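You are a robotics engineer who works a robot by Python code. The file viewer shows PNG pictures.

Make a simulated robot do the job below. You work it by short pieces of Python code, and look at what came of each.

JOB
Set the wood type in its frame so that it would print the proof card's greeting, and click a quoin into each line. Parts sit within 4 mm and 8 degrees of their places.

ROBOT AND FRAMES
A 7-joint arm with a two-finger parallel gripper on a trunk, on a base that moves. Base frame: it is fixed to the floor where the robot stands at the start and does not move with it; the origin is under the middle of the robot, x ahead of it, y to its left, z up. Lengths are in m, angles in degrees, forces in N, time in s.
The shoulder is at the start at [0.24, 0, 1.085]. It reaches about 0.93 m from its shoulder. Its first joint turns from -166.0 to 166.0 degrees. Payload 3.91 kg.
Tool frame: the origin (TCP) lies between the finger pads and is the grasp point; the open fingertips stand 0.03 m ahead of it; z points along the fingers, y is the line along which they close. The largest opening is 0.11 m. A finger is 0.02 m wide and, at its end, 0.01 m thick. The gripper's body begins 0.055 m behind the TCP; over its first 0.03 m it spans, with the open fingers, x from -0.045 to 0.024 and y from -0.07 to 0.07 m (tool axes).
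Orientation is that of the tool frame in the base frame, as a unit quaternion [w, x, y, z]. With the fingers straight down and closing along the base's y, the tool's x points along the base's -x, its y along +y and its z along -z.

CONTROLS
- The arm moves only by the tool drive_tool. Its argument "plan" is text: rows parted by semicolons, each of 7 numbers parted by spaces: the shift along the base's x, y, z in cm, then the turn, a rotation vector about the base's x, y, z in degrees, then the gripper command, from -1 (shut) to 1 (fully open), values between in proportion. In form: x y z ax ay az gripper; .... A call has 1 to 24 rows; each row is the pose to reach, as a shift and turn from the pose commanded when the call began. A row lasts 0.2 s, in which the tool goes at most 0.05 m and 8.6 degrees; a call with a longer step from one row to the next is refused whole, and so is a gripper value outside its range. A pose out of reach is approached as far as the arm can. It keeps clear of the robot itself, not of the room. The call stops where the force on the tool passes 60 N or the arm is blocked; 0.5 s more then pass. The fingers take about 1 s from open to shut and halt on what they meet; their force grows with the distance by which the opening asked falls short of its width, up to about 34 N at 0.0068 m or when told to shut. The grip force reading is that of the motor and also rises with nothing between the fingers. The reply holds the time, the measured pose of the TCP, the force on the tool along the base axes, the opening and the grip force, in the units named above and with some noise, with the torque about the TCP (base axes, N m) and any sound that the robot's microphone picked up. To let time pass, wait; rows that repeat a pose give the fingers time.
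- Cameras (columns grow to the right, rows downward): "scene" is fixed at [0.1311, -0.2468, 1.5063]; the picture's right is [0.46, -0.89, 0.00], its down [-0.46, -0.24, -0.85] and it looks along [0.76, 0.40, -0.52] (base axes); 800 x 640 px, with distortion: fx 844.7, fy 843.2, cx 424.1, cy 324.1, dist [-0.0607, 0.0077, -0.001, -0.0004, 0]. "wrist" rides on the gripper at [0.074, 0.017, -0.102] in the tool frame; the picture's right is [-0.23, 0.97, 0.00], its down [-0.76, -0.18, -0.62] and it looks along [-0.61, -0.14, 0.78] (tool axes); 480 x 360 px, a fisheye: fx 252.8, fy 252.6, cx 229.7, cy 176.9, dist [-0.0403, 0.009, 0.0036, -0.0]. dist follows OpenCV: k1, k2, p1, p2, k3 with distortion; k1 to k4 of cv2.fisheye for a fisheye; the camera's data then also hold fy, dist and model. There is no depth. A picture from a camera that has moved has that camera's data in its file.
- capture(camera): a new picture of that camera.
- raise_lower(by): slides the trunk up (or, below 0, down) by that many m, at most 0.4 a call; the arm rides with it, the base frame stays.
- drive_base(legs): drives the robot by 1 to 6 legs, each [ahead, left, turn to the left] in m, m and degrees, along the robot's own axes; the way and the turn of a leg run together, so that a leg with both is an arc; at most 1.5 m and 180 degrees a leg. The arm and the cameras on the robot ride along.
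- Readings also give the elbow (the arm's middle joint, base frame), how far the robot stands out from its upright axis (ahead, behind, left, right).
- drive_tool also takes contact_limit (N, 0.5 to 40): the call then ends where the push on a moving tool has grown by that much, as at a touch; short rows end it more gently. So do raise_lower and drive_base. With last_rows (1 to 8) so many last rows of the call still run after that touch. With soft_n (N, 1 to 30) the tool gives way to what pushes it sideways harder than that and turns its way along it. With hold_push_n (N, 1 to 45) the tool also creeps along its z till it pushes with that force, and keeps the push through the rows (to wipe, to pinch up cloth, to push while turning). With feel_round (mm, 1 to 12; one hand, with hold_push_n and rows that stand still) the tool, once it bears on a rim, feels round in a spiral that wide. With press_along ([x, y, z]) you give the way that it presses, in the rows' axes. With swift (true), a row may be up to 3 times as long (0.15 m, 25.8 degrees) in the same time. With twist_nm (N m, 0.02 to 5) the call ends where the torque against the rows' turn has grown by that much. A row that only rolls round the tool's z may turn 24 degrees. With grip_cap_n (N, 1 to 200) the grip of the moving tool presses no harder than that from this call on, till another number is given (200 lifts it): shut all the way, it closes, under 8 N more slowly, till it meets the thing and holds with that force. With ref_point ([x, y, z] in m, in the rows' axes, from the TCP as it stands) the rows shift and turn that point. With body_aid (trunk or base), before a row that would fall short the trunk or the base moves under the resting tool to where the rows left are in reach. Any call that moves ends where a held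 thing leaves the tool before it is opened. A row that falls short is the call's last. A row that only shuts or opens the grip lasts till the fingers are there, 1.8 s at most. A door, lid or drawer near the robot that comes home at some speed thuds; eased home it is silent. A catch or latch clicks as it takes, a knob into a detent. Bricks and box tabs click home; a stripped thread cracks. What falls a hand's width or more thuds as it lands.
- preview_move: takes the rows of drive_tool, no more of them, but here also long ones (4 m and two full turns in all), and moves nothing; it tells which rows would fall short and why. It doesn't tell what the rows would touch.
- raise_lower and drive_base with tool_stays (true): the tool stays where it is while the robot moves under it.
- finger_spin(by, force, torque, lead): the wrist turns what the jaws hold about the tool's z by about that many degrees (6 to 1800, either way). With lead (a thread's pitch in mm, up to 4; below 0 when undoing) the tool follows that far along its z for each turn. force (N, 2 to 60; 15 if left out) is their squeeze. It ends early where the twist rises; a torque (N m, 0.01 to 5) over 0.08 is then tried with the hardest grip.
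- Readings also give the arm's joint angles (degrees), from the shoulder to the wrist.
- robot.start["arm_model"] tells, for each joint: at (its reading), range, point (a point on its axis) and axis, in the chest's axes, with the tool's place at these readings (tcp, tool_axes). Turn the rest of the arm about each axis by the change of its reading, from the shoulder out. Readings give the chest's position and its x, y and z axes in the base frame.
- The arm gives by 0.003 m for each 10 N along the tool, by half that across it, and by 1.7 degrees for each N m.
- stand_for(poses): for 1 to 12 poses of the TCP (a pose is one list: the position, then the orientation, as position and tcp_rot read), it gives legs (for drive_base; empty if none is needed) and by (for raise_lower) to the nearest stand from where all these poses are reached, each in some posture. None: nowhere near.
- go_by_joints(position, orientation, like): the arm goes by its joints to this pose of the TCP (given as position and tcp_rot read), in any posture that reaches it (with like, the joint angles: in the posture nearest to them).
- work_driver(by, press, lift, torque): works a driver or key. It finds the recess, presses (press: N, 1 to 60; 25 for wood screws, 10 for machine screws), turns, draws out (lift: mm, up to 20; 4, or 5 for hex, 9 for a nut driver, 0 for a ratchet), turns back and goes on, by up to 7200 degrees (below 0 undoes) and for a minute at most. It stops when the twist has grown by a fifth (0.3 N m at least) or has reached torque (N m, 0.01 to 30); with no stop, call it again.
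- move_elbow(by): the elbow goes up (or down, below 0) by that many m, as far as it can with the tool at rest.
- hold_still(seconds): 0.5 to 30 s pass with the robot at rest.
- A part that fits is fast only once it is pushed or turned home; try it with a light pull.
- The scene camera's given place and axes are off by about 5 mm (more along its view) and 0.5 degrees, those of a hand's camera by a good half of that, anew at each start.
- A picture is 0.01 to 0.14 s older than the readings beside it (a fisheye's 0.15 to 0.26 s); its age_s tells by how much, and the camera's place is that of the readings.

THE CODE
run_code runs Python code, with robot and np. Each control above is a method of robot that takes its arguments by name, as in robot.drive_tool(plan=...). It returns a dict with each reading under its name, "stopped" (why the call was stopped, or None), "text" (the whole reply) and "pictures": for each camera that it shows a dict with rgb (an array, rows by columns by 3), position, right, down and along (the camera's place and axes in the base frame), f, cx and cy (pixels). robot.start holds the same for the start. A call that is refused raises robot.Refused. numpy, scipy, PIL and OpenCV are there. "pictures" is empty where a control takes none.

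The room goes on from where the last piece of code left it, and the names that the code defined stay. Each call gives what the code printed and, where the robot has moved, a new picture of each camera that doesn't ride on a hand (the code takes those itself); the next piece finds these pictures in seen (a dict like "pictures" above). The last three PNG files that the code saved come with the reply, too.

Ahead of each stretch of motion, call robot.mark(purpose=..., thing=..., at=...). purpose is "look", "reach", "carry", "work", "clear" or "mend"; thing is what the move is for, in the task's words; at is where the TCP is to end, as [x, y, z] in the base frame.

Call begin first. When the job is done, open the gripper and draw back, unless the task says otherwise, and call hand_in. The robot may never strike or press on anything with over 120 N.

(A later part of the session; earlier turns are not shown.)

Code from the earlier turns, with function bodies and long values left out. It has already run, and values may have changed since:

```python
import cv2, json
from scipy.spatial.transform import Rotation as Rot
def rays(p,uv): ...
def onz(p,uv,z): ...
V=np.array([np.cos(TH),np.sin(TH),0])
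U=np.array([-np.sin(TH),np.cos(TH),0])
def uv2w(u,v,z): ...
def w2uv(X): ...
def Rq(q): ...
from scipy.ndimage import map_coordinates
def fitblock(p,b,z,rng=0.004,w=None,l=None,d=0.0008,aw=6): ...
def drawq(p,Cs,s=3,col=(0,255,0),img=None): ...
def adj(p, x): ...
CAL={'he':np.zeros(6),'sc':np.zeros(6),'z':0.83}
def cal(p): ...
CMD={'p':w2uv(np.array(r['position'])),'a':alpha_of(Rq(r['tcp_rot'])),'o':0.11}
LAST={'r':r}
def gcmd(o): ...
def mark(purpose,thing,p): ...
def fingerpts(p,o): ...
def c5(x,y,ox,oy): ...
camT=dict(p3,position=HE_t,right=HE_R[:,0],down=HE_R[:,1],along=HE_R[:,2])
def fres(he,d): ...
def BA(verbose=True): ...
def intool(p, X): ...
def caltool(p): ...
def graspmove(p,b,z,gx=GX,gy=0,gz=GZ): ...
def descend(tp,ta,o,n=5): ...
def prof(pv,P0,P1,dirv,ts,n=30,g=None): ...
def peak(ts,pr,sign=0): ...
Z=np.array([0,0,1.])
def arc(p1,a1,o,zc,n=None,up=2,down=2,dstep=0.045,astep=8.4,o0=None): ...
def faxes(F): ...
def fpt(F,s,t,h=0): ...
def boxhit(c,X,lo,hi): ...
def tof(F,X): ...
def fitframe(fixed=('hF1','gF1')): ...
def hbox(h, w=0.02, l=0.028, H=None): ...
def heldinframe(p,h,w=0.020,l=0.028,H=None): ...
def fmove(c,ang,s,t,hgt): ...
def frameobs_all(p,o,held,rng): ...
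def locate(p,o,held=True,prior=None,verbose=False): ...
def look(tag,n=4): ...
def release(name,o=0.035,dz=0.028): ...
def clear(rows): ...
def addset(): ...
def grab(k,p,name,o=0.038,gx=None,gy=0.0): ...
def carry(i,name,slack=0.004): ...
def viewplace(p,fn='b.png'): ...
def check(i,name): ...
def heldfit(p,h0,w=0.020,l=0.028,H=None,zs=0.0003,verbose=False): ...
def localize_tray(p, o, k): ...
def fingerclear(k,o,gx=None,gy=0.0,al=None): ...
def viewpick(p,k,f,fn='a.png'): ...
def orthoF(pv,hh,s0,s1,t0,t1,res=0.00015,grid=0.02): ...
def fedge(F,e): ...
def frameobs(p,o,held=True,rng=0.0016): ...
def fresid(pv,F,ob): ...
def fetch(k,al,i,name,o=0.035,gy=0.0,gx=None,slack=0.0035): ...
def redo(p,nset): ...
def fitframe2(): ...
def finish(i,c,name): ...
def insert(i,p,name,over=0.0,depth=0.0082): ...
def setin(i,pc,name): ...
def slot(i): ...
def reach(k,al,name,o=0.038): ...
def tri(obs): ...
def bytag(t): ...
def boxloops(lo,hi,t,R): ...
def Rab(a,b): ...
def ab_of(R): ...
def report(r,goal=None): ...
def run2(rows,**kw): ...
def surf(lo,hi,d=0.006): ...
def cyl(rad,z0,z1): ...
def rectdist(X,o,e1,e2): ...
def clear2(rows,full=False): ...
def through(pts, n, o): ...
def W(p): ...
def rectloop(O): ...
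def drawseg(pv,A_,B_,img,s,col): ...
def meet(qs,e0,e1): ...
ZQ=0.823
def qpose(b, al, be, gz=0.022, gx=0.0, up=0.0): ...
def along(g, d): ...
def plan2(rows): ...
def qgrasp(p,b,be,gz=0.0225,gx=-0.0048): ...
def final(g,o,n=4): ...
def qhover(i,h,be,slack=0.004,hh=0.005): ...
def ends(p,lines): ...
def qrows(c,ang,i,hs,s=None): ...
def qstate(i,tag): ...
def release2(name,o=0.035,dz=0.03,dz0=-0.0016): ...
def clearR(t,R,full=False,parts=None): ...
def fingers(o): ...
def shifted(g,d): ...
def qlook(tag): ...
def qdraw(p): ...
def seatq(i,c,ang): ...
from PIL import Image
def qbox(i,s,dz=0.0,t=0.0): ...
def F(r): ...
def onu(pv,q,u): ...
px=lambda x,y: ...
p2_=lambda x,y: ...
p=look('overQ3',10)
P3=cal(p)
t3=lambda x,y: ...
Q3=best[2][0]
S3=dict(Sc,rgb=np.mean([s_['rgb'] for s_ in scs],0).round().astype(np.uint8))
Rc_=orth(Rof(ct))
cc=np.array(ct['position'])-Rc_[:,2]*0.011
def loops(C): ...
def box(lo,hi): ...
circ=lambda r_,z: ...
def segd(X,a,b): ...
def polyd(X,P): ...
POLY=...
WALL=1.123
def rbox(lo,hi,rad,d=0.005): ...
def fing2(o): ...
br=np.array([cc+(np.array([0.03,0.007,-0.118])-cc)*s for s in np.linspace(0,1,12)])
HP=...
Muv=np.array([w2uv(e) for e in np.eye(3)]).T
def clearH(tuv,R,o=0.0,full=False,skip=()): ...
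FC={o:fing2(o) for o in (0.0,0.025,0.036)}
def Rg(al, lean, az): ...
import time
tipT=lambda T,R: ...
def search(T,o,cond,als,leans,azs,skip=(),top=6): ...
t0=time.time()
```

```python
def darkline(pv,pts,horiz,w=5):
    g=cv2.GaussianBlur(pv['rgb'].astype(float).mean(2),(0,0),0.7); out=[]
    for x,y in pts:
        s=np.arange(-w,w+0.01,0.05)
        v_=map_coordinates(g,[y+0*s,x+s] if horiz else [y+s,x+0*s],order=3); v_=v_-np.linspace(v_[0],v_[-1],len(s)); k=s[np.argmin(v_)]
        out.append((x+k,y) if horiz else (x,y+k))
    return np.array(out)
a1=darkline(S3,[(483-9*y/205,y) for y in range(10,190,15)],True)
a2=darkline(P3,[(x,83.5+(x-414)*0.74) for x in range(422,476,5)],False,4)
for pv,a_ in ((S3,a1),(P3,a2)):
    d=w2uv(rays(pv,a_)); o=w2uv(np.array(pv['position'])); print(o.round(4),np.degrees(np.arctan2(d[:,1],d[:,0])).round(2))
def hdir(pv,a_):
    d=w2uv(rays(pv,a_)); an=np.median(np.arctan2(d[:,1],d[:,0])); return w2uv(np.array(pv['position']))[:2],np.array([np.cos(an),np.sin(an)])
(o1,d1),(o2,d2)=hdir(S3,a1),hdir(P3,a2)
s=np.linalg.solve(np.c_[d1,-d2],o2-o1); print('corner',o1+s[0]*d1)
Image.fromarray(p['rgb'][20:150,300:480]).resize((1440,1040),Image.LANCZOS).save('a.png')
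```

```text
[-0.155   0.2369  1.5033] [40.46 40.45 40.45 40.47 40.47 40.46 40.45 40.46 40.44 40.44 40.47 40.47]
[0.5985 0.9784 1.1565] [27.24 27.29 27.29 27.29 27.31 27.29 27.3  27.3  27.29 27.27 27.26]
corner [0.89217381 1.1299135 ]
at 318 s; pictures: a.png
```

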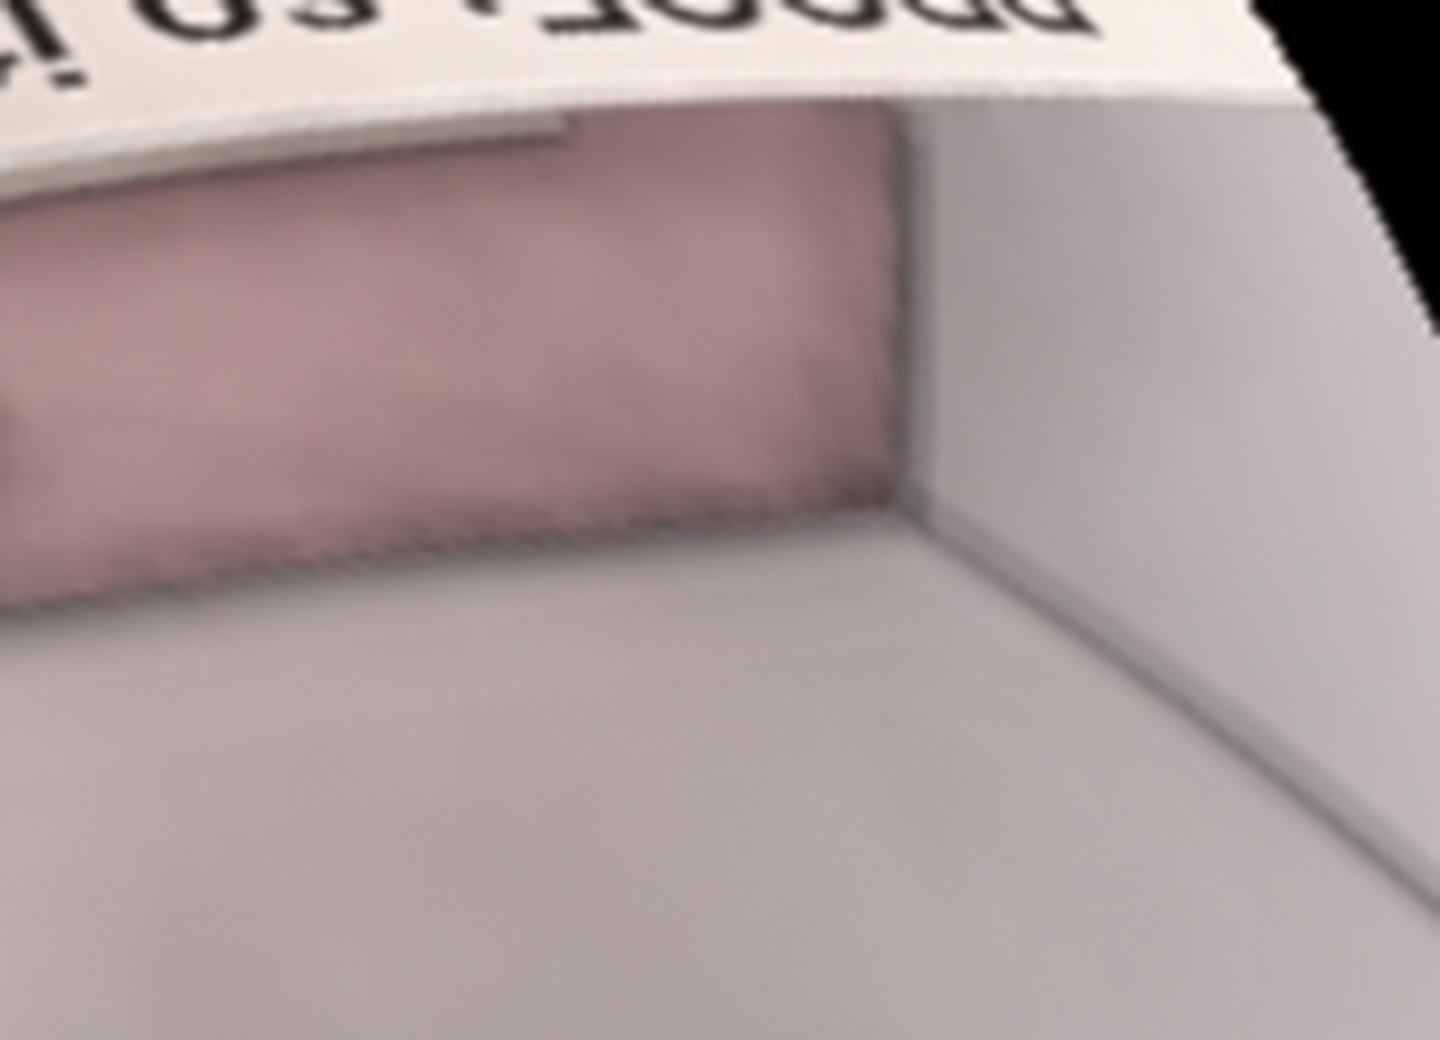

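```python
WALL=1.127
HP['body']=rbox((-0.024,-0.0575,-0.099),(0.024,0.0575,-0.055),0.005,0.003)
def sweep(x,o=0.06,us=np.arange(0.47,0.63,0.02)):
    v,z,le,al=x; R=Rg(al,le,90) if le>=0 else Rg(al,-le,-90)
    return min(clearH(np.array([u,v,z]),R,o) for u in us)
FC[0.06]=fing2(0.06)
res=[]
for le in (-8,-4,0,4,8):
    for z in (0.86,0.865,0.87,0.875,0.88):
        b_=max((sweep((v+np.tan(np.radians(le))*0.077,z,le,-2),us=(0.50,0.555)),v) for v in (1.056,1.058,1.06,1.062,1.064))
        res.append((b_[0][0],le,z,b_[1],b_[0][1]))
res.sort(reverse=True)
for x in res[:10]: print(x)
```

```text
(0.0043, 8, 0.87, 1.062, ('wall', 'body'))
(0.0039, 8, 0.875, 1.062, ('card', 'body'))
(0.0037, 8, 0.865, 1.062, ('strut', 'fing'))
(0.0035, 4, 0.875, 1.064, ('wall', 'body'))
(0.0026, 4, 0.87, 1.064, ('strut', 'fing'))
(0.0023, 8, 0.88, 1.064, ('wall', 'body'))
(0.0023, 8, 0.86, 1.064, ('wall', 'body'))
(0.0016, 4, 0.88, 1.064, ('card', 'body'))
(0.001, 4, 0.865, 1.064, ('strut', 'fing'))
(0.0005, 0, 0.88, 1.064, ('strut', 'fing'))
at 318 s; pictures: none, as the robot has not moved
```

```python
FC[0.02]=fing2(0.02)
res=[]
for le in (-8,-4,0,4,8):
    for z in (0.855,0.86,0.865,0.87,0.875):
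        b_=max((sweep((v+np.tan(np.radians(le))*0.077,z,le,-2),0.02,us=(0.50,0.555)),v) for v in (1.056,1.058,1.06,1.062,1.064))
        res.append((b_[0][0],le,z,b_[1],b_[0][1]))
res.sort(reverse=True)
for x in res[:12]: print(x)
print(clearH(np.array([0.555,1.062,0.868]),Rg(-1,0,90),0.02,8))
print(clearH(np.array([0.50,1.062,0.868]),Rg(-1,0,90),0.02,8))
print(clearH(np.array([0.648,1.064,0.84]),Rg(0,3,90),0.075,8))
```

```text
(0.0061, 0, 0.865, 1.062, ('strut', 'body'))
(0.0055, 4, 0.865, 1.062, ('wall', 'body'))
(0.0053, -4, 0.865, 1.062, ('strut', 'fing'))
(0.0049, 4, 0.87, 1.062, ('card', 'body'))
(0.0049, 0, 0.87, 1.064, ('wall', 'body'))
(0.0049, 0, 0.86, 1.064, ('wall', 'body'))
(0.0045, 4, 0.86, 1.062, ('strut', 'body'))
(0.0045, 0, 0.855, 1.064, ('strut', 'body'))
(0.0043, 8, 0.87, 1.062, ('wall', 'body'))
(0.0043, 8, 0.865, 1.062, ('wall', 'body'))
(0.0043, 8, 0.86, 1.062, ('wall', 'body'))
(0.0039, 8, 0.875, 1.062, ('card', 'body'))
[(0.006, ('card', 'body')), (0.0072, ('strut', 'body')), (0.0072, ('wall', 'body')), (0.0128, ('strut', 'fing')), (0.0149, ('card', 'wrist')), (0.0227, ('card', 'cam')), (0.0253, ('wall', 'wrist')), (0.0338, ('card', 'cable'))]
[(0.005, ('card', 'body')), (0.0072, ('wall', 'body')), (0.0129, ('card', 'wrist')), (0.0253, ('wall', 'wrist')), (0.0303, ('strut', 'body')), (0.0378, ('wall', 'fing')), (0.0436, ('card', 'cam')), (0.0439, ('strut', 'lump'))]
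[(0.0082, ('wall', 'fing')), (0.0085, ('wall', 'body')), (0.0114, ('card', 'wrist')), (0.0222, ('card', 'body')), (0.0284, ('card', 'cam')), (0.0328, ('wall', 'wrist')), (0.0331, ('strut', 'cam')), (0.0356, ('card', 'cable'))]
at 318 s; pictures: none, as the robot has not moved
```

```python
wp=[(0.51,1.046,1.052,-52,0),(0.46,1.047,1.01,-16,0),(0.453,1.052,0.935,-1,0),(0.466,1.059,0.867,0,0)]
rows=through(wp,16,0.02)
rows=[(*x[:5],max(0.02,0.035-0.004*(i+1))) for i,x in enumerate(rows)]
for x in rows: print(np.round(x,4), clearH(np.array(x[:3]),Rab(x[3],x[4]),0.02,3))
print(np.abs(np.diff(np.array(rows)[:,3])).max())
print(robot.preview_move(plan=plan2(rows+[(0.555,1.062,0.866,0,0,0.02),(0.648,1.062,0.866,0,0,0.02),(0.648,1.062,0.84,0,0,0.02)]))['text'])
```

```text
[  0.5772   1.0498   1.055  -88.6244  -0.       0.031 ] [(0.0318, ('wall', 'lump')), (0.0376, ('wall', 'wrist')), (0.0414, ('card', 'fing'))]
[  0.5688   1.0491   1.0549 -84.4977  -0.       0.027 ] [(0.0312, ('wall', 'lump')), (0.0384, ('wall', 'wrist')), (0.04, ('card', 'fing'))]
[  0.5552   1.048    1.0547 -77.6198  -0.       0.023 ] [(0.0307, ('wall', 'lump')), (0.0374, ('card', 'fing')), (0.0393, ('wall', 'wrist'))]
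[  0.5388   1.0469   1.054  -68.8712  -0.       0.02  ] [(0.0309, ('wall', 'lump')), (0.0343, ('card', 'fing')), (0.0384, ('wall', 'body'))]
[  0.5232   1.0462   1.0531 -60.0675  -0.       0.02  ] [(0.0317, ('card', 'fing')), (0.0318, ('wall', 'lump')), (0.0332, ('wall', 'body'))]
[  0.5088   1.046    1.0519 -51.2615   0.       0.02  ] [(0.0284, ('wall', 'body')), (0.0294, ('card', 'fing')), (0.0334, ('wall', 'lump'))]
[  0.4942   1.0461   1.0474 -42.1672   0.       0.02  ] [(0.0243, ('wall', 'body')), (0.0246, ('card', 'fing')), (0.0359, ('wall', 'lump'))]
[  0.4797   1.0463   1.0383 -32.9338   0.       0.02  ] [(0.0214, ('wall', 'body')), (0.022, ('card', 'fing')), (0.0395, ('wall', 'lump'))]
[  0.4676   1.0466   1.0255 -24.0592   0.       0.02  ] [(0.0197, ('wall', 'body')), (0.0227, ('card', 'fing')), (0.041, ('wall', 'wrist'))]
[  0.46     1.047    1.0101 -16.0414   0.       0.02  ] [(0.0193, ('wall', 'body')), (0.0239, ('card', 'fing')), (0.0403, ('wall', 'wrist'))]
[ 0.4557  1.0485  0.9825 -7.8157  0.      0.02  ] [(0.019, ('wall', 'body')), (0.0295, ('card', 'fing')), (0.0391, ('wall', 'wrist'))]
[ 0.4532  1.0512  0.9451 -1.6253  0.      0.02  ] [(0.0178, ('wall', 'body')), (0.0193, ('card', 'body')), (0.0194, ('card', 'lump'))]
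[ 0.4547  1.054   0.9122 -0.4683  0.      0.02  ] [(0.0153, ('wall', 'body')), (0.0172, ('card', 'body')), (0.0179, ('swatch', 'cam'))]
[ 0.46    1.0567  0.887  -0.0976  0.      0.02  ] [(0.0124, ('card', 'body')), (0.0128, ('wall', 'body')), (0.02, ('swatch', 'cam'))]
[ 0.4644  1.0584  0.872  -0.0063  0.      0.02  ] [(0.0092, ('card', 'body')), (0.0111, ('wall', 'body')), (0.0198, ('card', 'wrist'))]
[ 0.466  1.059  0.867 -0.     0.     0.02 ] [(0.0094, ('card', 'body')), (0.0105, ('wall', 'body')), (0.0201, ('card', 'wrist'))]
9.233442719156209
every row is in reach
at 318 s; pictures: scene
```

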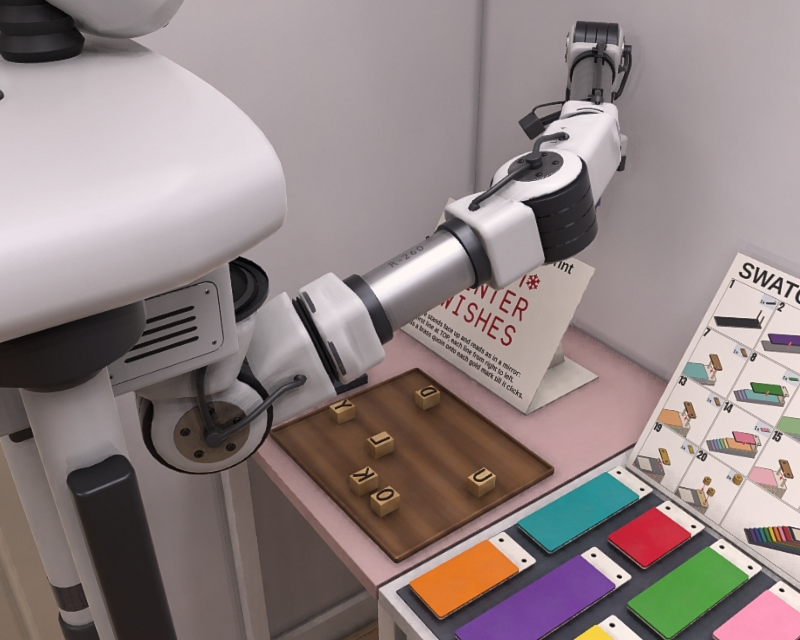

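```python
wp=[(0.51,1.046,1.052,-52,0),(0.46,1.046,1.01,-16,0),(0.452,1.049,0.935,-1,0),(0.460,1.054,0.867,0,0)]
rows=through(wp,19,0.02)
rows=[(*x[:5],max(0.02,0.035-0.004*(i+1))) for i,x in enumerate(rows)]
print(np.abs(np.diff(np.array(rows)[:,3])).max(),min(clearH(np.array(x[:3]),Rab(x[3],x[4]),0.02) for x in rows))
mark('reach','brass quoin',rows[-1][:3])
r=run2(rows)
p=look('entry',10); RE=LAST['r']
Image.fromarray(p['rgb']).resize((1440,1080),Image.LANCZOS).save('a.png')
```

```text
7.769684752706752 (0.0128, ('card', 'body'))
t322.0 uvz [0.4601 1.0536 0.8681] a -0.2 b 0.1 err [ 0.1 -0.4  1.1] F [-0.2  0.1  0.2] open 0.0199 grip 0.1 J [31, 90, -92, 71, 91, -88, -50] el [0.26 0.75 1.09] []
at 322 s; pictures: scene, a.png
```

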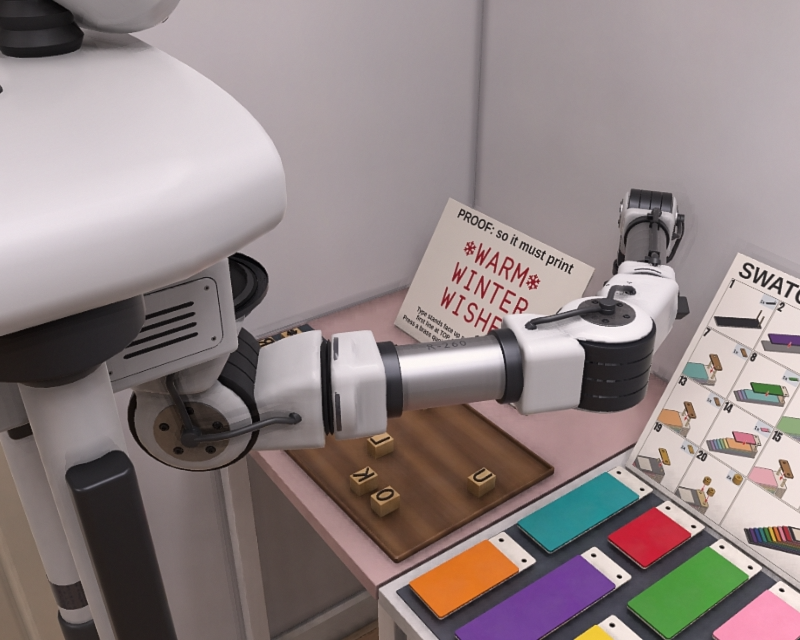

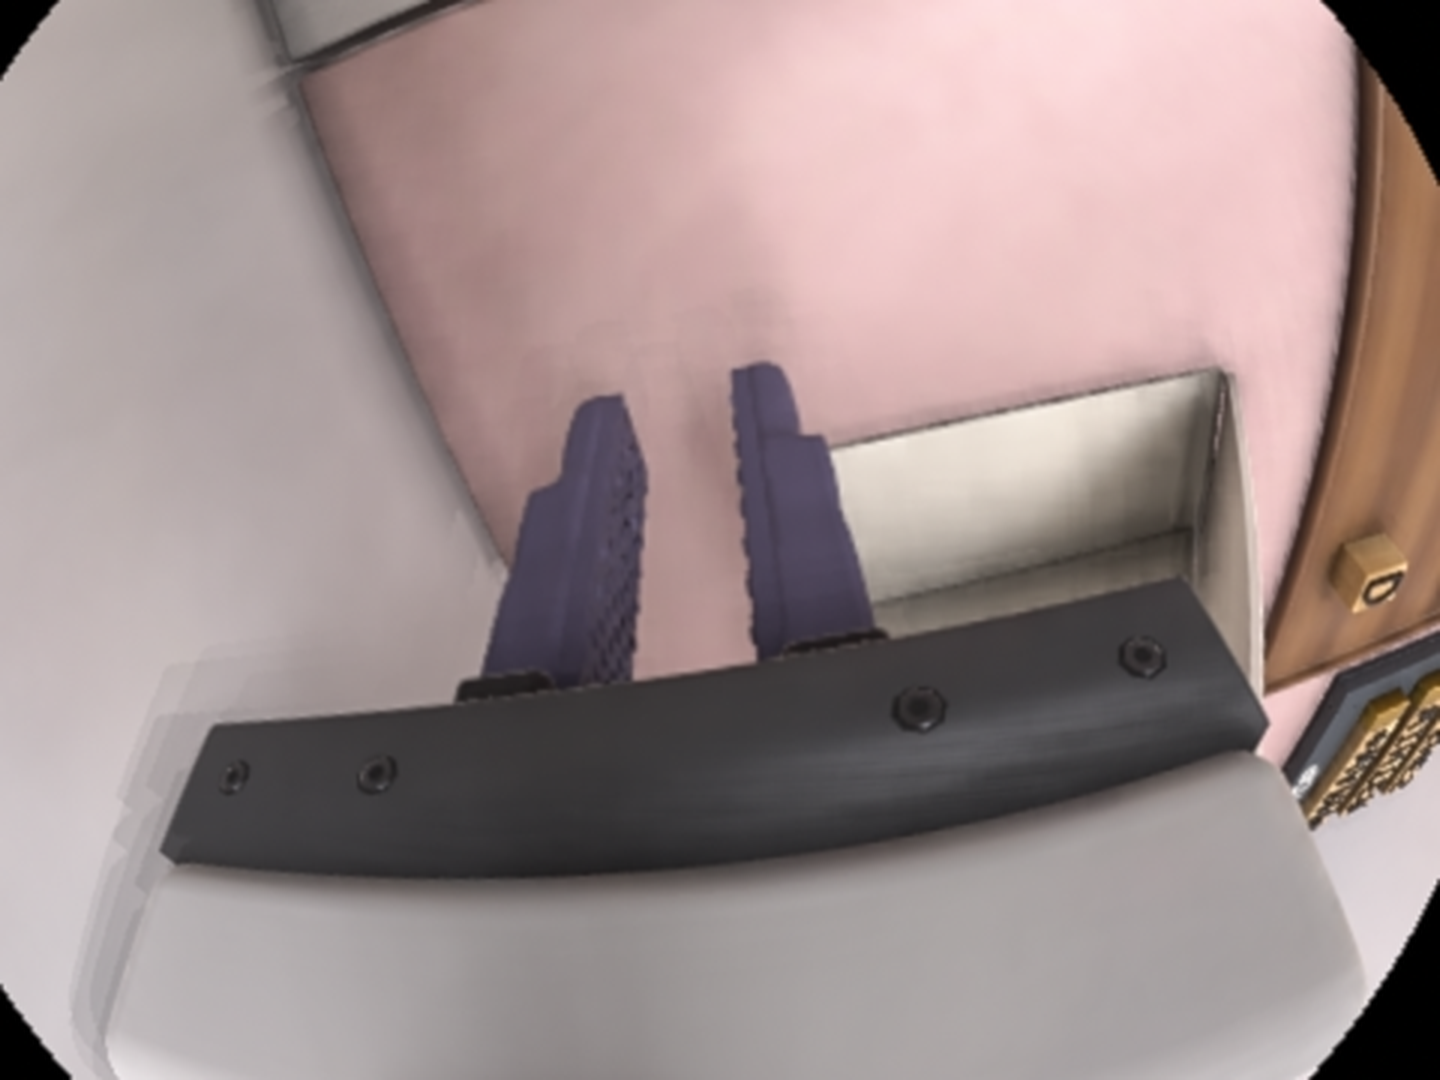

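```python
PE=cal(p); t,R=caltool(p); print(w2uv(t).round(4),np.round(ab_of(R),2), np.degrees(w2uv(R[:,2])).round(2))
Wp=lambda P:np.array([uv2w(*x) for x in P])
def dense(C,n=6): return np.vstack([C[i]+(C[(i+1)%len(C)]-C[i])*np.linspace(0,1,n,endpoint=False)[:,None] for i in range(len(C))])
a_=drawq(PE,[dense(Wp(POLY[k][0])) for k in ('card','strut')]+[dense(Wp([(0.36,1.127,0.803),(0.7,1.127,0.803)]))],4,(255,0,0))
a_=drawq(PE,[dense(l@R.T+t) for l in loops(box((-0.024,-0.0575,-0.099),(0.024,0.0575,-0.055)))],4,(0,255,0),a_)
Image.fromarray(a_).save('a.png')
e3=lambda x,y:(x/3-0.33,y/3-0.33)
print('table edge',w2uv(onz(PE,[e3(303,80),e3(385,305),e3(440,430),e3(503,565)],0.803)).round(4))
ctT=adj(camT,CAL['he'])
def ontool(q,ax,val):
    d=rays(ctT,q); o=np.array(ctT['position']); return (o+d*((val-o[ax])/d[:,ax])[:,None]).round(4)
print(ontool([e3(215,725),e3(1182,577)],2,-0.055)); print(ontool([e3(162,850),e3(1268,724),e3(108,1030),e3(1365,985)],0,0.019))
```

```text
[0.4592 1.0558 0.8687] [-0.39  0.1 ] [ -0.1   -0.03 -57.3 ]
table edge [[0.366  1.1228 0.803 ]
 [0.4272 1.1242 0.803 ]
 [0.4647 1.1244 0.803 ]
 [0.5126 1.1252 0.803 ]]
[[ 0.0228 -0.0534 -0.055 ]
 [ 0.0228  0.0542 -0.055 ]]
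[[ 0.019  -0.0589 -0.0713]
 [ 0.019   0.0571 -0.0713]
 [ 0.019  -0.0577 -0.0954]
 [ 0.019   0.0556 -0.0969]]
at 322 s; pictures: a.png
```

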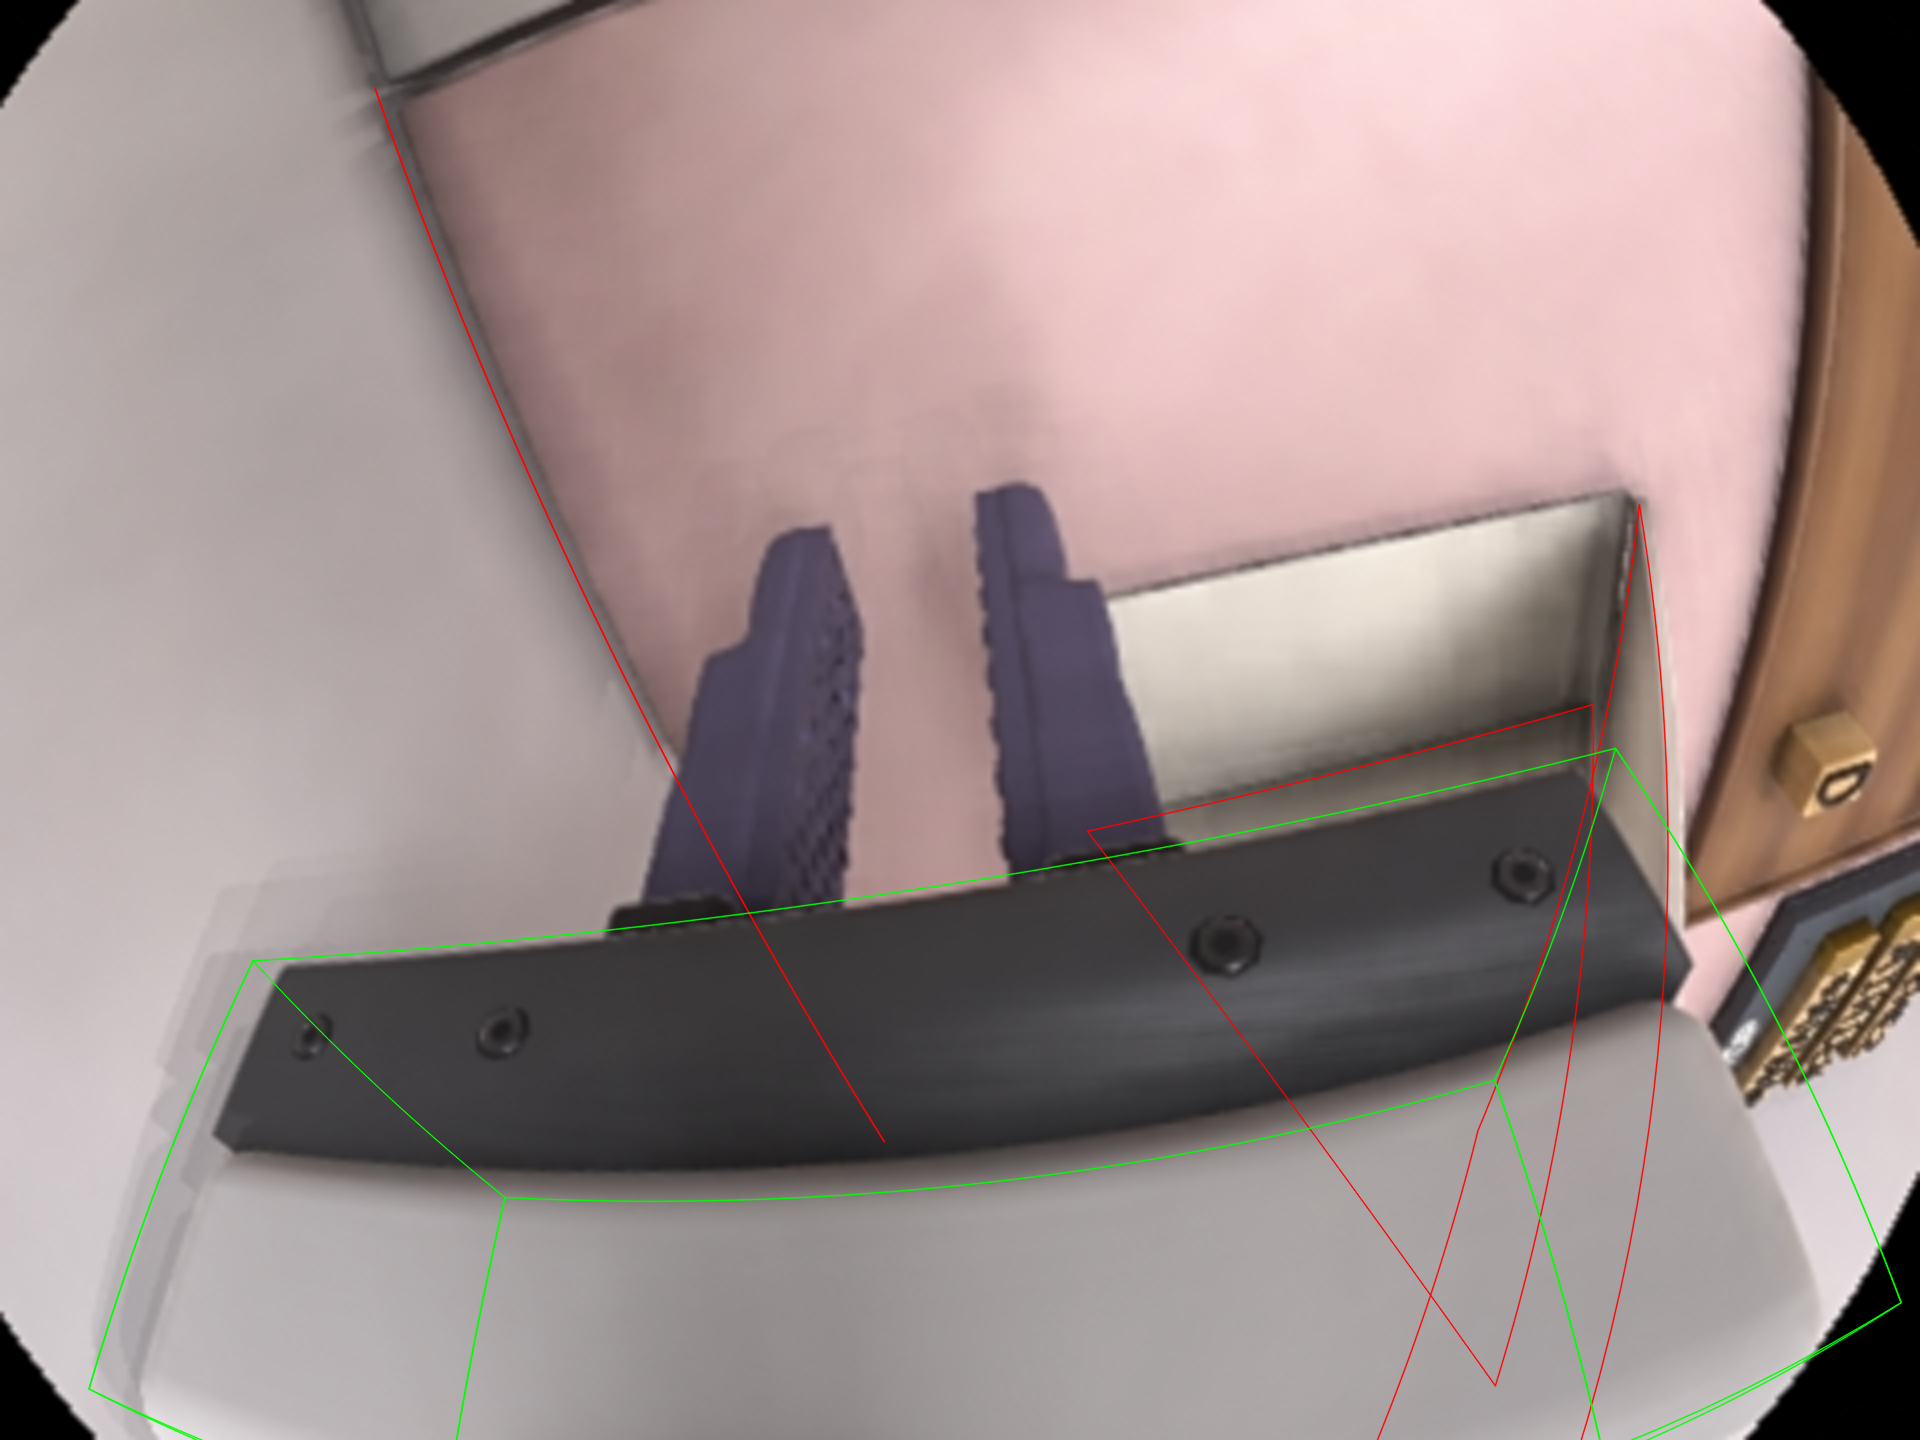

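```python
VS,ZS=1.0617,0.8635
rows=[(0.468,1.0595,0.8645,0,0,0.02),(0.478,VS,ZS,0,0,0.02)]+[(u,VS,ZS,0,0,0.02) for u in (0.50,0.525,0.55,0.57,0.59)]+[(0.61,VS,ZS,0,0,0.045),(0.628,VS,ZS-0.001,0,0,0.068),(0.642,VS,ZS-0.003,0,0,0.078),(0.647,VS,ZS-0.004,0,0,0.078)]
for x in rows: print(np.round(x,4),clearH(np.array(x[:3])+[-0.0008,0.0018,0.0017],Rab(0,0),x[5],2))
mark('reach','brass quoin',rows[-1][:3])
r=run2(rows,contact_limit=3)
p=look('bay',10)
Image.fromarray(p['rgb']).resize((1440,1080),Image.LANCZOS).save('a.png')
```

```text
[0.468  1.0595 0.8645 0.     0.     0.02  ] [(0.0082, ('wall', 'body')), (0.01, ('card', 'body'))]
[0.478  1.0617 0.8635 0.     0.     0.02  ] [(0.006, ('wall', 'body')), (0.008, ('card', 'body'))]
[0.5    1.0617 0.8635 0.     0.     0.02  ] [(0.006, ('wall', 'body')), (0.0078, ('card', 'body'))]
[0.525  1.0617 0.8635 0.     0.     0.02  ] [(0.006, ('wall', 'body')), (0.008, ('card', 'body'))]
[0.55   1.0617 0.8635 0.     0.     0.02  ] [(0.006, ('wall', 'body')), (0.0077, ('strut', 'body'))]
[0.57   1.0617 0.8635 0.     0.     0.02  ] [(0.006, ('wall', 'body')), (0.0076, ('strut', 'body'))]
[0.59   1.0617 0.8635 0.     0.     0.02  ] [(0.006, ('wall', 'body')), (0.0101, ('card', 'body'))]
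[0.61   1.0617 0.8635 0.     0.     0.045 ] [(0.006, ('wall', 'body')), (0.0107, ('card', 'body'))]
[0.628  1.0617 0.8625 0.     0.     0.068 ] [(0.006, ('wall', 'body')), (0.0118, ('card', 'body'))]
[0.642  1.0617 0.8605 0.     0.     0.078 ] [(0.006, ('wall', 'body')), (0.0075, ('wall', 'fing'))]
[0.647  1.0617 0.8595 0.     0.     0.078 ] [(0.006, ('wall', 'body')), (0.0075, ('wall', 'fing'))]
t330.2 uvz [0.6306 1.0636 0.8633] a -0.1 b 0.1 err [-16.4   1.9   3.8] F [ 0.3 -2.1 -0.6] open 0.0776 grip 0.0 J [9, 90, -92, 55, 91, -88, -44] el [0.39 0.79 1.08] ["stopped in row 10: the force on the tool changed by as much as was asked; the commanded pose now lies on the row's line, as far along as the tool got"]
at 331 s; pictures: scene, a.png
```

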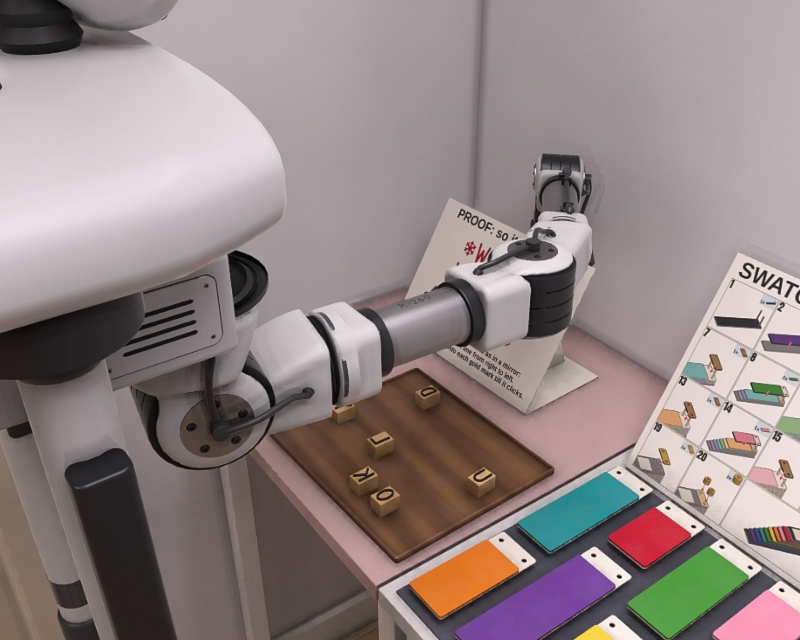

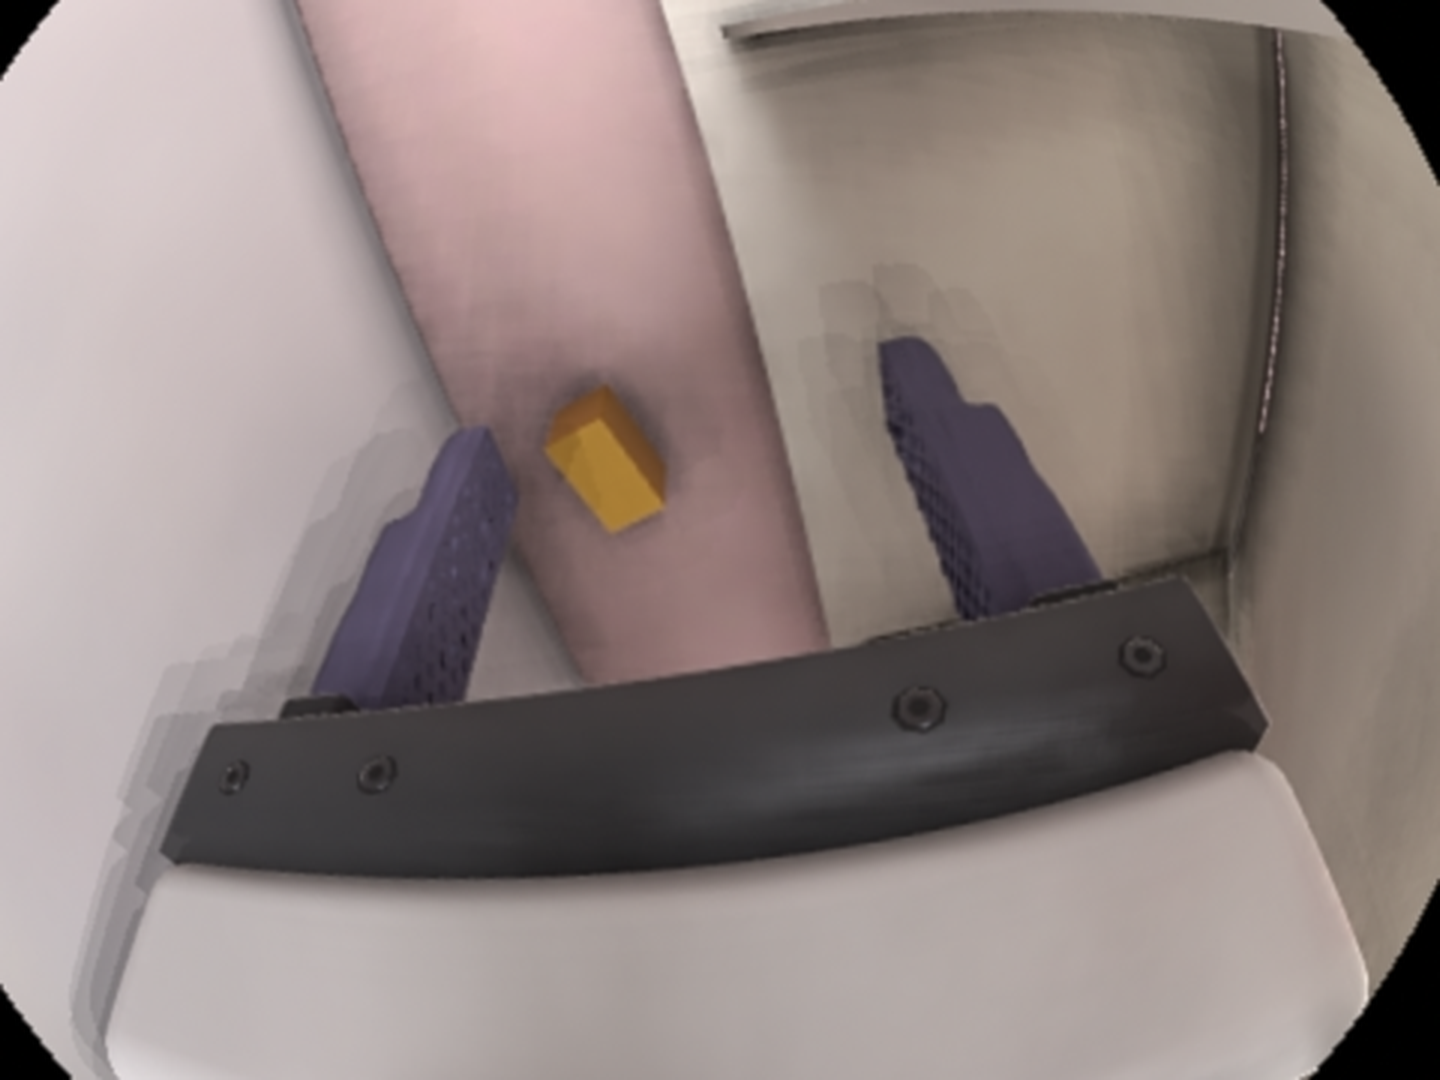

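```python
print(r['text']); print(LAST['r']['text'].split('joint angles')[0])
print('moment uvz',w2uv(np.array(r['moment'])),w2uv(np.array(LAST['r']['moment'])),F(LAST['r']))
PB=cal(p); t,R=caltool(p); print(w2uv(t).round(4),np.round(ab_of(R),2), np.degrees(w2uv(R[:,2])).round(2),CMD)
qb,sc_=fitblock(PB,Q3.copy(),ZQ,0.004,0.0147,0.027,0.0005,2); print(qb,sc_)
print('table edge',w2uv(onz(PB,[e3(297,10),e3(360,180),e3(445,385),e3(540,600),e3(580,675)],0.803)).round(4))
print('foot edge',w2uv(onz(PB,[e3(662,10),e3(755,320),e3(828,640)],0.805)).round(4),'strut',w2uv(onz(PB,[e3(724,32)],0.805)).round(4))
print('finger',ontool([e3(315,692),e3(385,525),e3(283,712),e3(1100,578),e3(995,408),e3(1117,585)],0,0.01))
```

```text
clock: 330.2
position: [1.2324, 0.1005, 0.8633]
tcp_rot: [0.0, -0.529, 0.848, -0.001]
ft_force: [-1.7, 1.2, -0.6]
moment: [-0.07, -0.09, 0.01]
opening: 0.0776
grip_force: 0.0
joint angles: [9.2, 89.6, -92.5, 55.4, 91.0, -87.7, -43.5]
elbow: [0.8819, 0.0083, 1.0824]
joints allow a turn about the tool's z of: [210.0, -120.0]
trunk travel left (down, up): [-0.601, 0.082]
robot x, y, heading: [0.3517, 0.2943, -25.9]
stands out: [0.932, 0.34, 0.34, 0.34]
chest position: [0.4765, 0.2304, 1.0857]
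chest axes: [[0.9002, -0.4355, 0.0001], [0.4355, 0.9002, 0.0], [0.0, 0.0001, 1.0]]
stopped in row 10: the force on the tool changed by as much as was asked; the commanded pose now lies on the row's line, as far along as the tool got
clock: 330.7
position: [1.2323, 0.1005, 0.863]
tcp_rot: [0.0, -0.529, 0.848, 0.0]
ft_force: [-0.1, -0.1, 1.7]
mean force: [-0.79, 0.27, 0.18]
moment: [-0.01, -0.07, -0.01]
opening: 0.0776
grip_force: 0.0

moment uvz [-0.11157744 -0.02346218  0.01      ] [-0.06729929  0.02169804 -0.01      ] [-0.1  -0.83  0.18]
[0.6303 1.0632 0.8639] [-0.18 -0.07] [  0.07  -0.09 -57.3 ] {'p': array([0.6305774 , 1.06361748, 0.8633    ]), 'a': np.float64(-0.08640682927779153), 'o': 0.078, 'b': np.float64(0.06068308075887421)}
[  0.6461903    1.08599984 106.49197025] 5.355547586686646
table edge [[0.5217 1.1237 0.803 ]
 [0.5665 1.123  0.803 ]
 [0.6223 1.1226 0.803 ]
 [0.6961 1.1242 0.803 ]
 [0.7311 1.1237 0.803 ]]
foot edge [[0.5512 1.0493 0.805 ]
 [0.6239 1.0461 0.805 ]
 [0.7312 1.0429 0.805 ]] strut [[0.5587 1.0386 0.805 ]]
finger [[ 0.01   -0.0521 -0.0387]
 [ 0.01   -0.053   0.0003]
 [ 0.01   -0.057  -0.042 ]
 [ 0.01    0.0527 -0.0408]
 [ 0.01    0.0523 -0.0005]
 [ 0.01    0.0544 -0.0425]]
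at 331 s; pictures: none, as the robot has not moved
```

```python
def Rlean(a,b,g): return Rot.from_rotvec(np.cross(Z,-V)*np.radians(g)).as_matrix()@Rab(a,b)
CMD['g']=0.0
def plan3(rows):
    out=[]; Rc=Rlean(CMD['a'],CMD['b'],CMD['g'])
    for u,v,z,a,b,g,o in rows:
        d=(uv2w(u,v,z)-uv2w(*CMD['p']))*100; w_=Rot.from_matrix(Rlean(a,b,g)@Rc.T).as_rotvec(degrees=True)
        out.append('%.4f %.4f %.4f %.3f %.3f %.3f %.4f'%(*d,*w_,gcmd(o)))
    return '; '.join(out)
def run3(rows,**kw):
    r=robot.drive_tool(plan=plan3(rows),**kw); LAST['r']=r; u,v,z,a,b,g,o=rows[-1]
    m,am,bm=report(r,np.array([u,v,z]))
    if r['stopped']:
        Rm=Rq(r['tcp_rot']); CMD.update(p=m,a=am,b=bm,g=float(np.degrees(np.arcsin(w2uv(Rm[:,2])[1]))),o=o)
    else: CMD.update(p=np.array([u,v,z]),a=a,b=b,g=g,o=o)
    return r
CMD.update(p=np.array([0.6303,1.0632,0.8639]),a=0.0,b=0.0)   # from here on: the camera-calibrated place
rows=[(0.632,1.0612,0.8635,0,0,1.2,0.078),(0.639,1.0604,0.860,0,0,2,0.078),(0.6455,1.0604,0.8555,0,0,2,0.078),(0.6458,1.0604,0.848,0,0,2,0.078),(0.6458,1.0604,0.8415,0,0,2,0.078)]
for x in rows: print(np.round(x,4),clearH(np.array(x[:3]),Rlean(*x[3:6]),x[6],4))
mark('reach','brass quoin',rows[-1][:3])
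r=run3(rows,contact_limit=3)
p=look('bay2',10); print(F(LAST['r']))
Image.fromarray(p['rgb']).resize((1440,1080),Image.LANCZOS).save('a.png')
```

```text
[0.632  1.0612 0.8635 0.     0.     1.2    0.078 ] [(0.0091, ('card', 'body')), (0.0095, ('wall', 'body')), (0.0096, ('wall', 'fing')), (0.0134, ('card', 'wrist'))]
[0.639  1.0604 0.86   0.     0.     2.     0.078 ] [(0.0097, ('card', 'body')), (0.0104, ('wall', 'fing')), (0.0111, ('wall', 'body')), (0.0112, ('card', 'wrist'))]
[0.6455 1.0604 0.8555 0.     0.     2.     0.078 ] [(0.0104, ('wall', 'fing')), (0.0111, ('wall', 'body')), (0.0118, ('card', 'wrist')), (0.0121, ('card', 'body'))]
[0.6458 1.0604 0.848  0.     0.     2.     0.078 ] [(0.0104, ('wall', 'fing')), (0.011, ('card', 'wrist')), (0.0111, ('wall', 'body')), (0.0159, ('card', 'body'))]
[0.6458 1.0604 0.8415 0.     0.     2.     0.078 ] [(0.0104, ('wall', 'fing')), (0.0108, ('card', 'wrist')), (0.0111, ('wall', 'body')), (0.0191, ('card', 'body'))]
t333.2 uvz [0.6448 1.0595 0.8419] a -0.2 b 0.2 err [-1.  -0.9  0.4] F [-0.8  0.6  0.1] open 0.0776 grip 0.0 J [8, 88, -93, 57, 88, -85, -41] el [0.4  0.79 1.07] []
[ 0.29  0.2  -0.02]
at 334 s; pictures: scene, a.png
```

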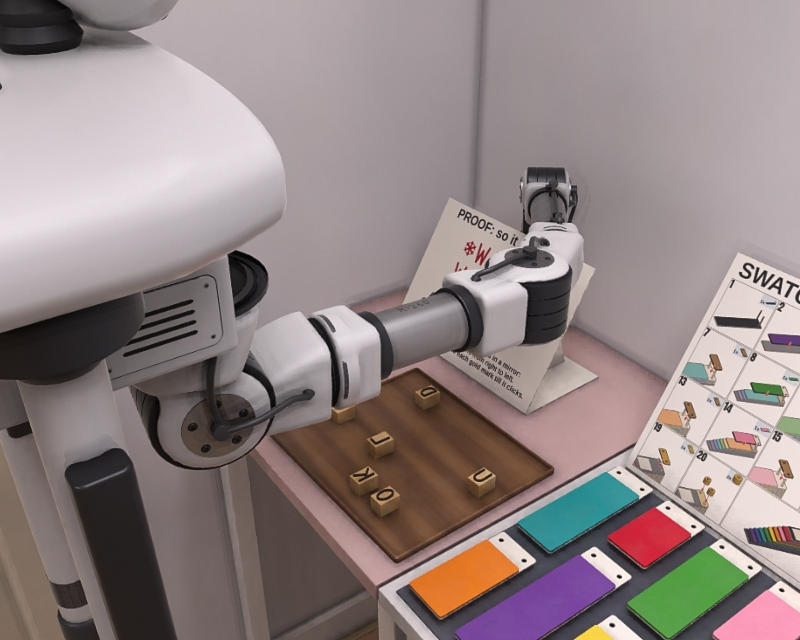

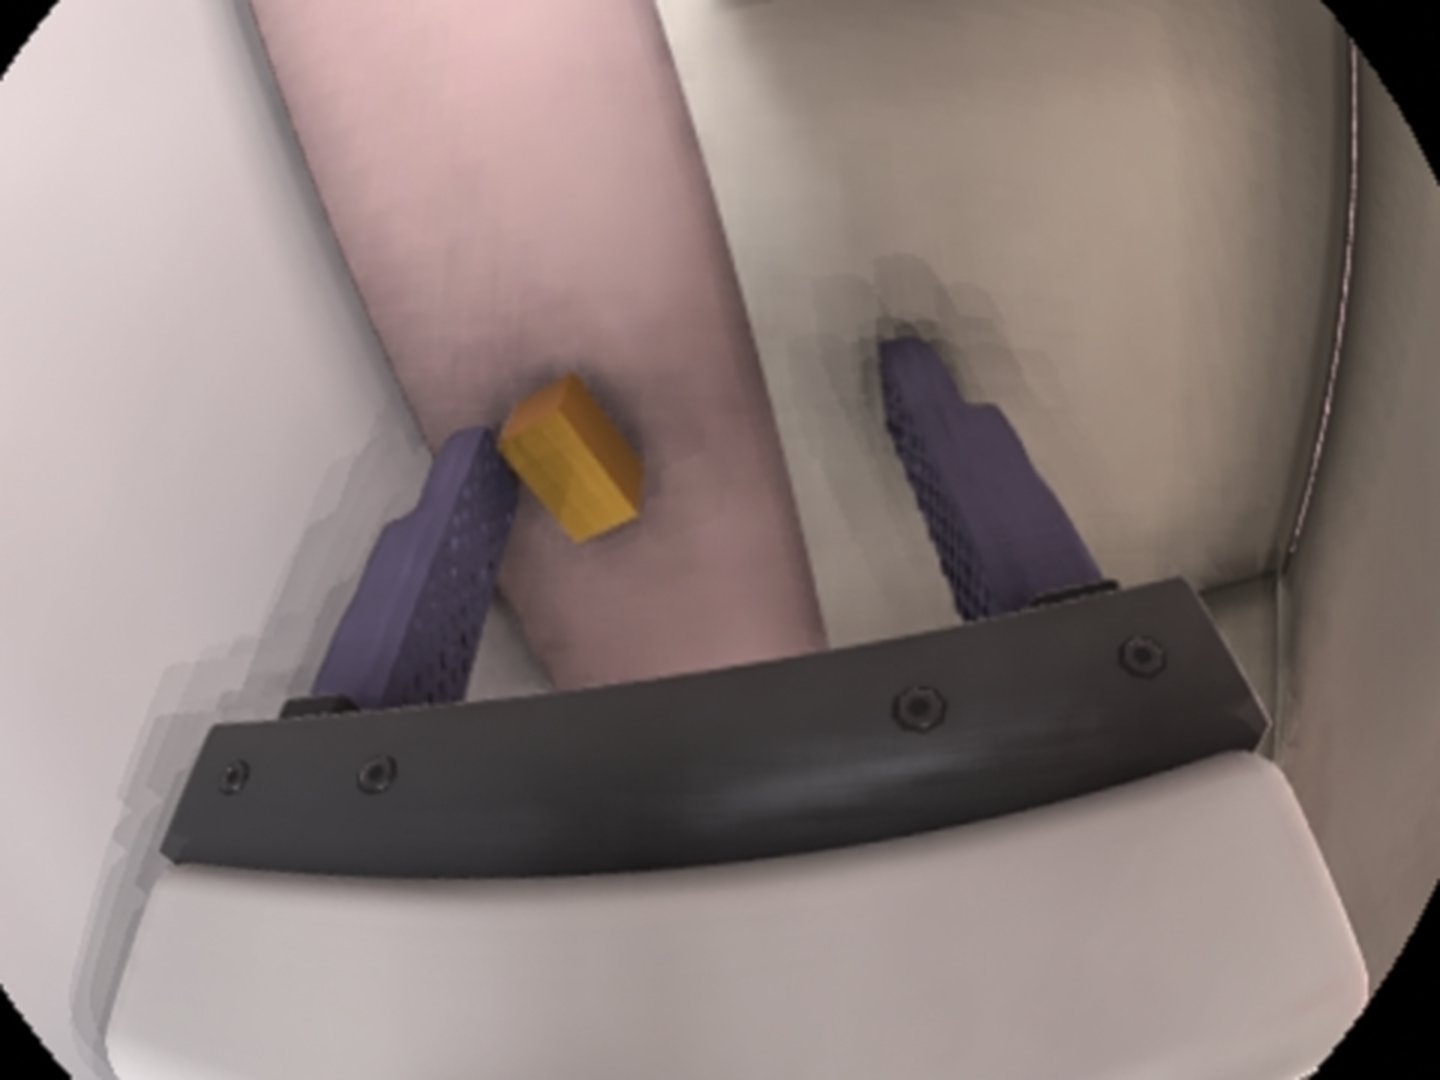

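```python
g=(*CMD['p'],0,0,2)
mark('reach','brass quoin',g[:3])
r=run3([(*g,0.0)]*2)
p=look('gq3',8); print(F(LAST['r']))
Image.fromarray(p['rgb']).resize((1440,1080),Image.LANCZOS).save('a.png')
```

```text
t335.3 uvz [0.6447 1.0594 0.8418] a -0.2 b 0.2 err [-1.1 -1.   0.3] F [-1.4  0.7  0.3] open 0.0145 grip 33.6 J [8, 88, -93, 57, 88, -85, -41] el [0.4  0.79 1.07] ['mean force: [-0.11, 0.16, 0.11]']
[-0.5   0.12 -0.17]
at 336 s; pictures: scene, a.png
```

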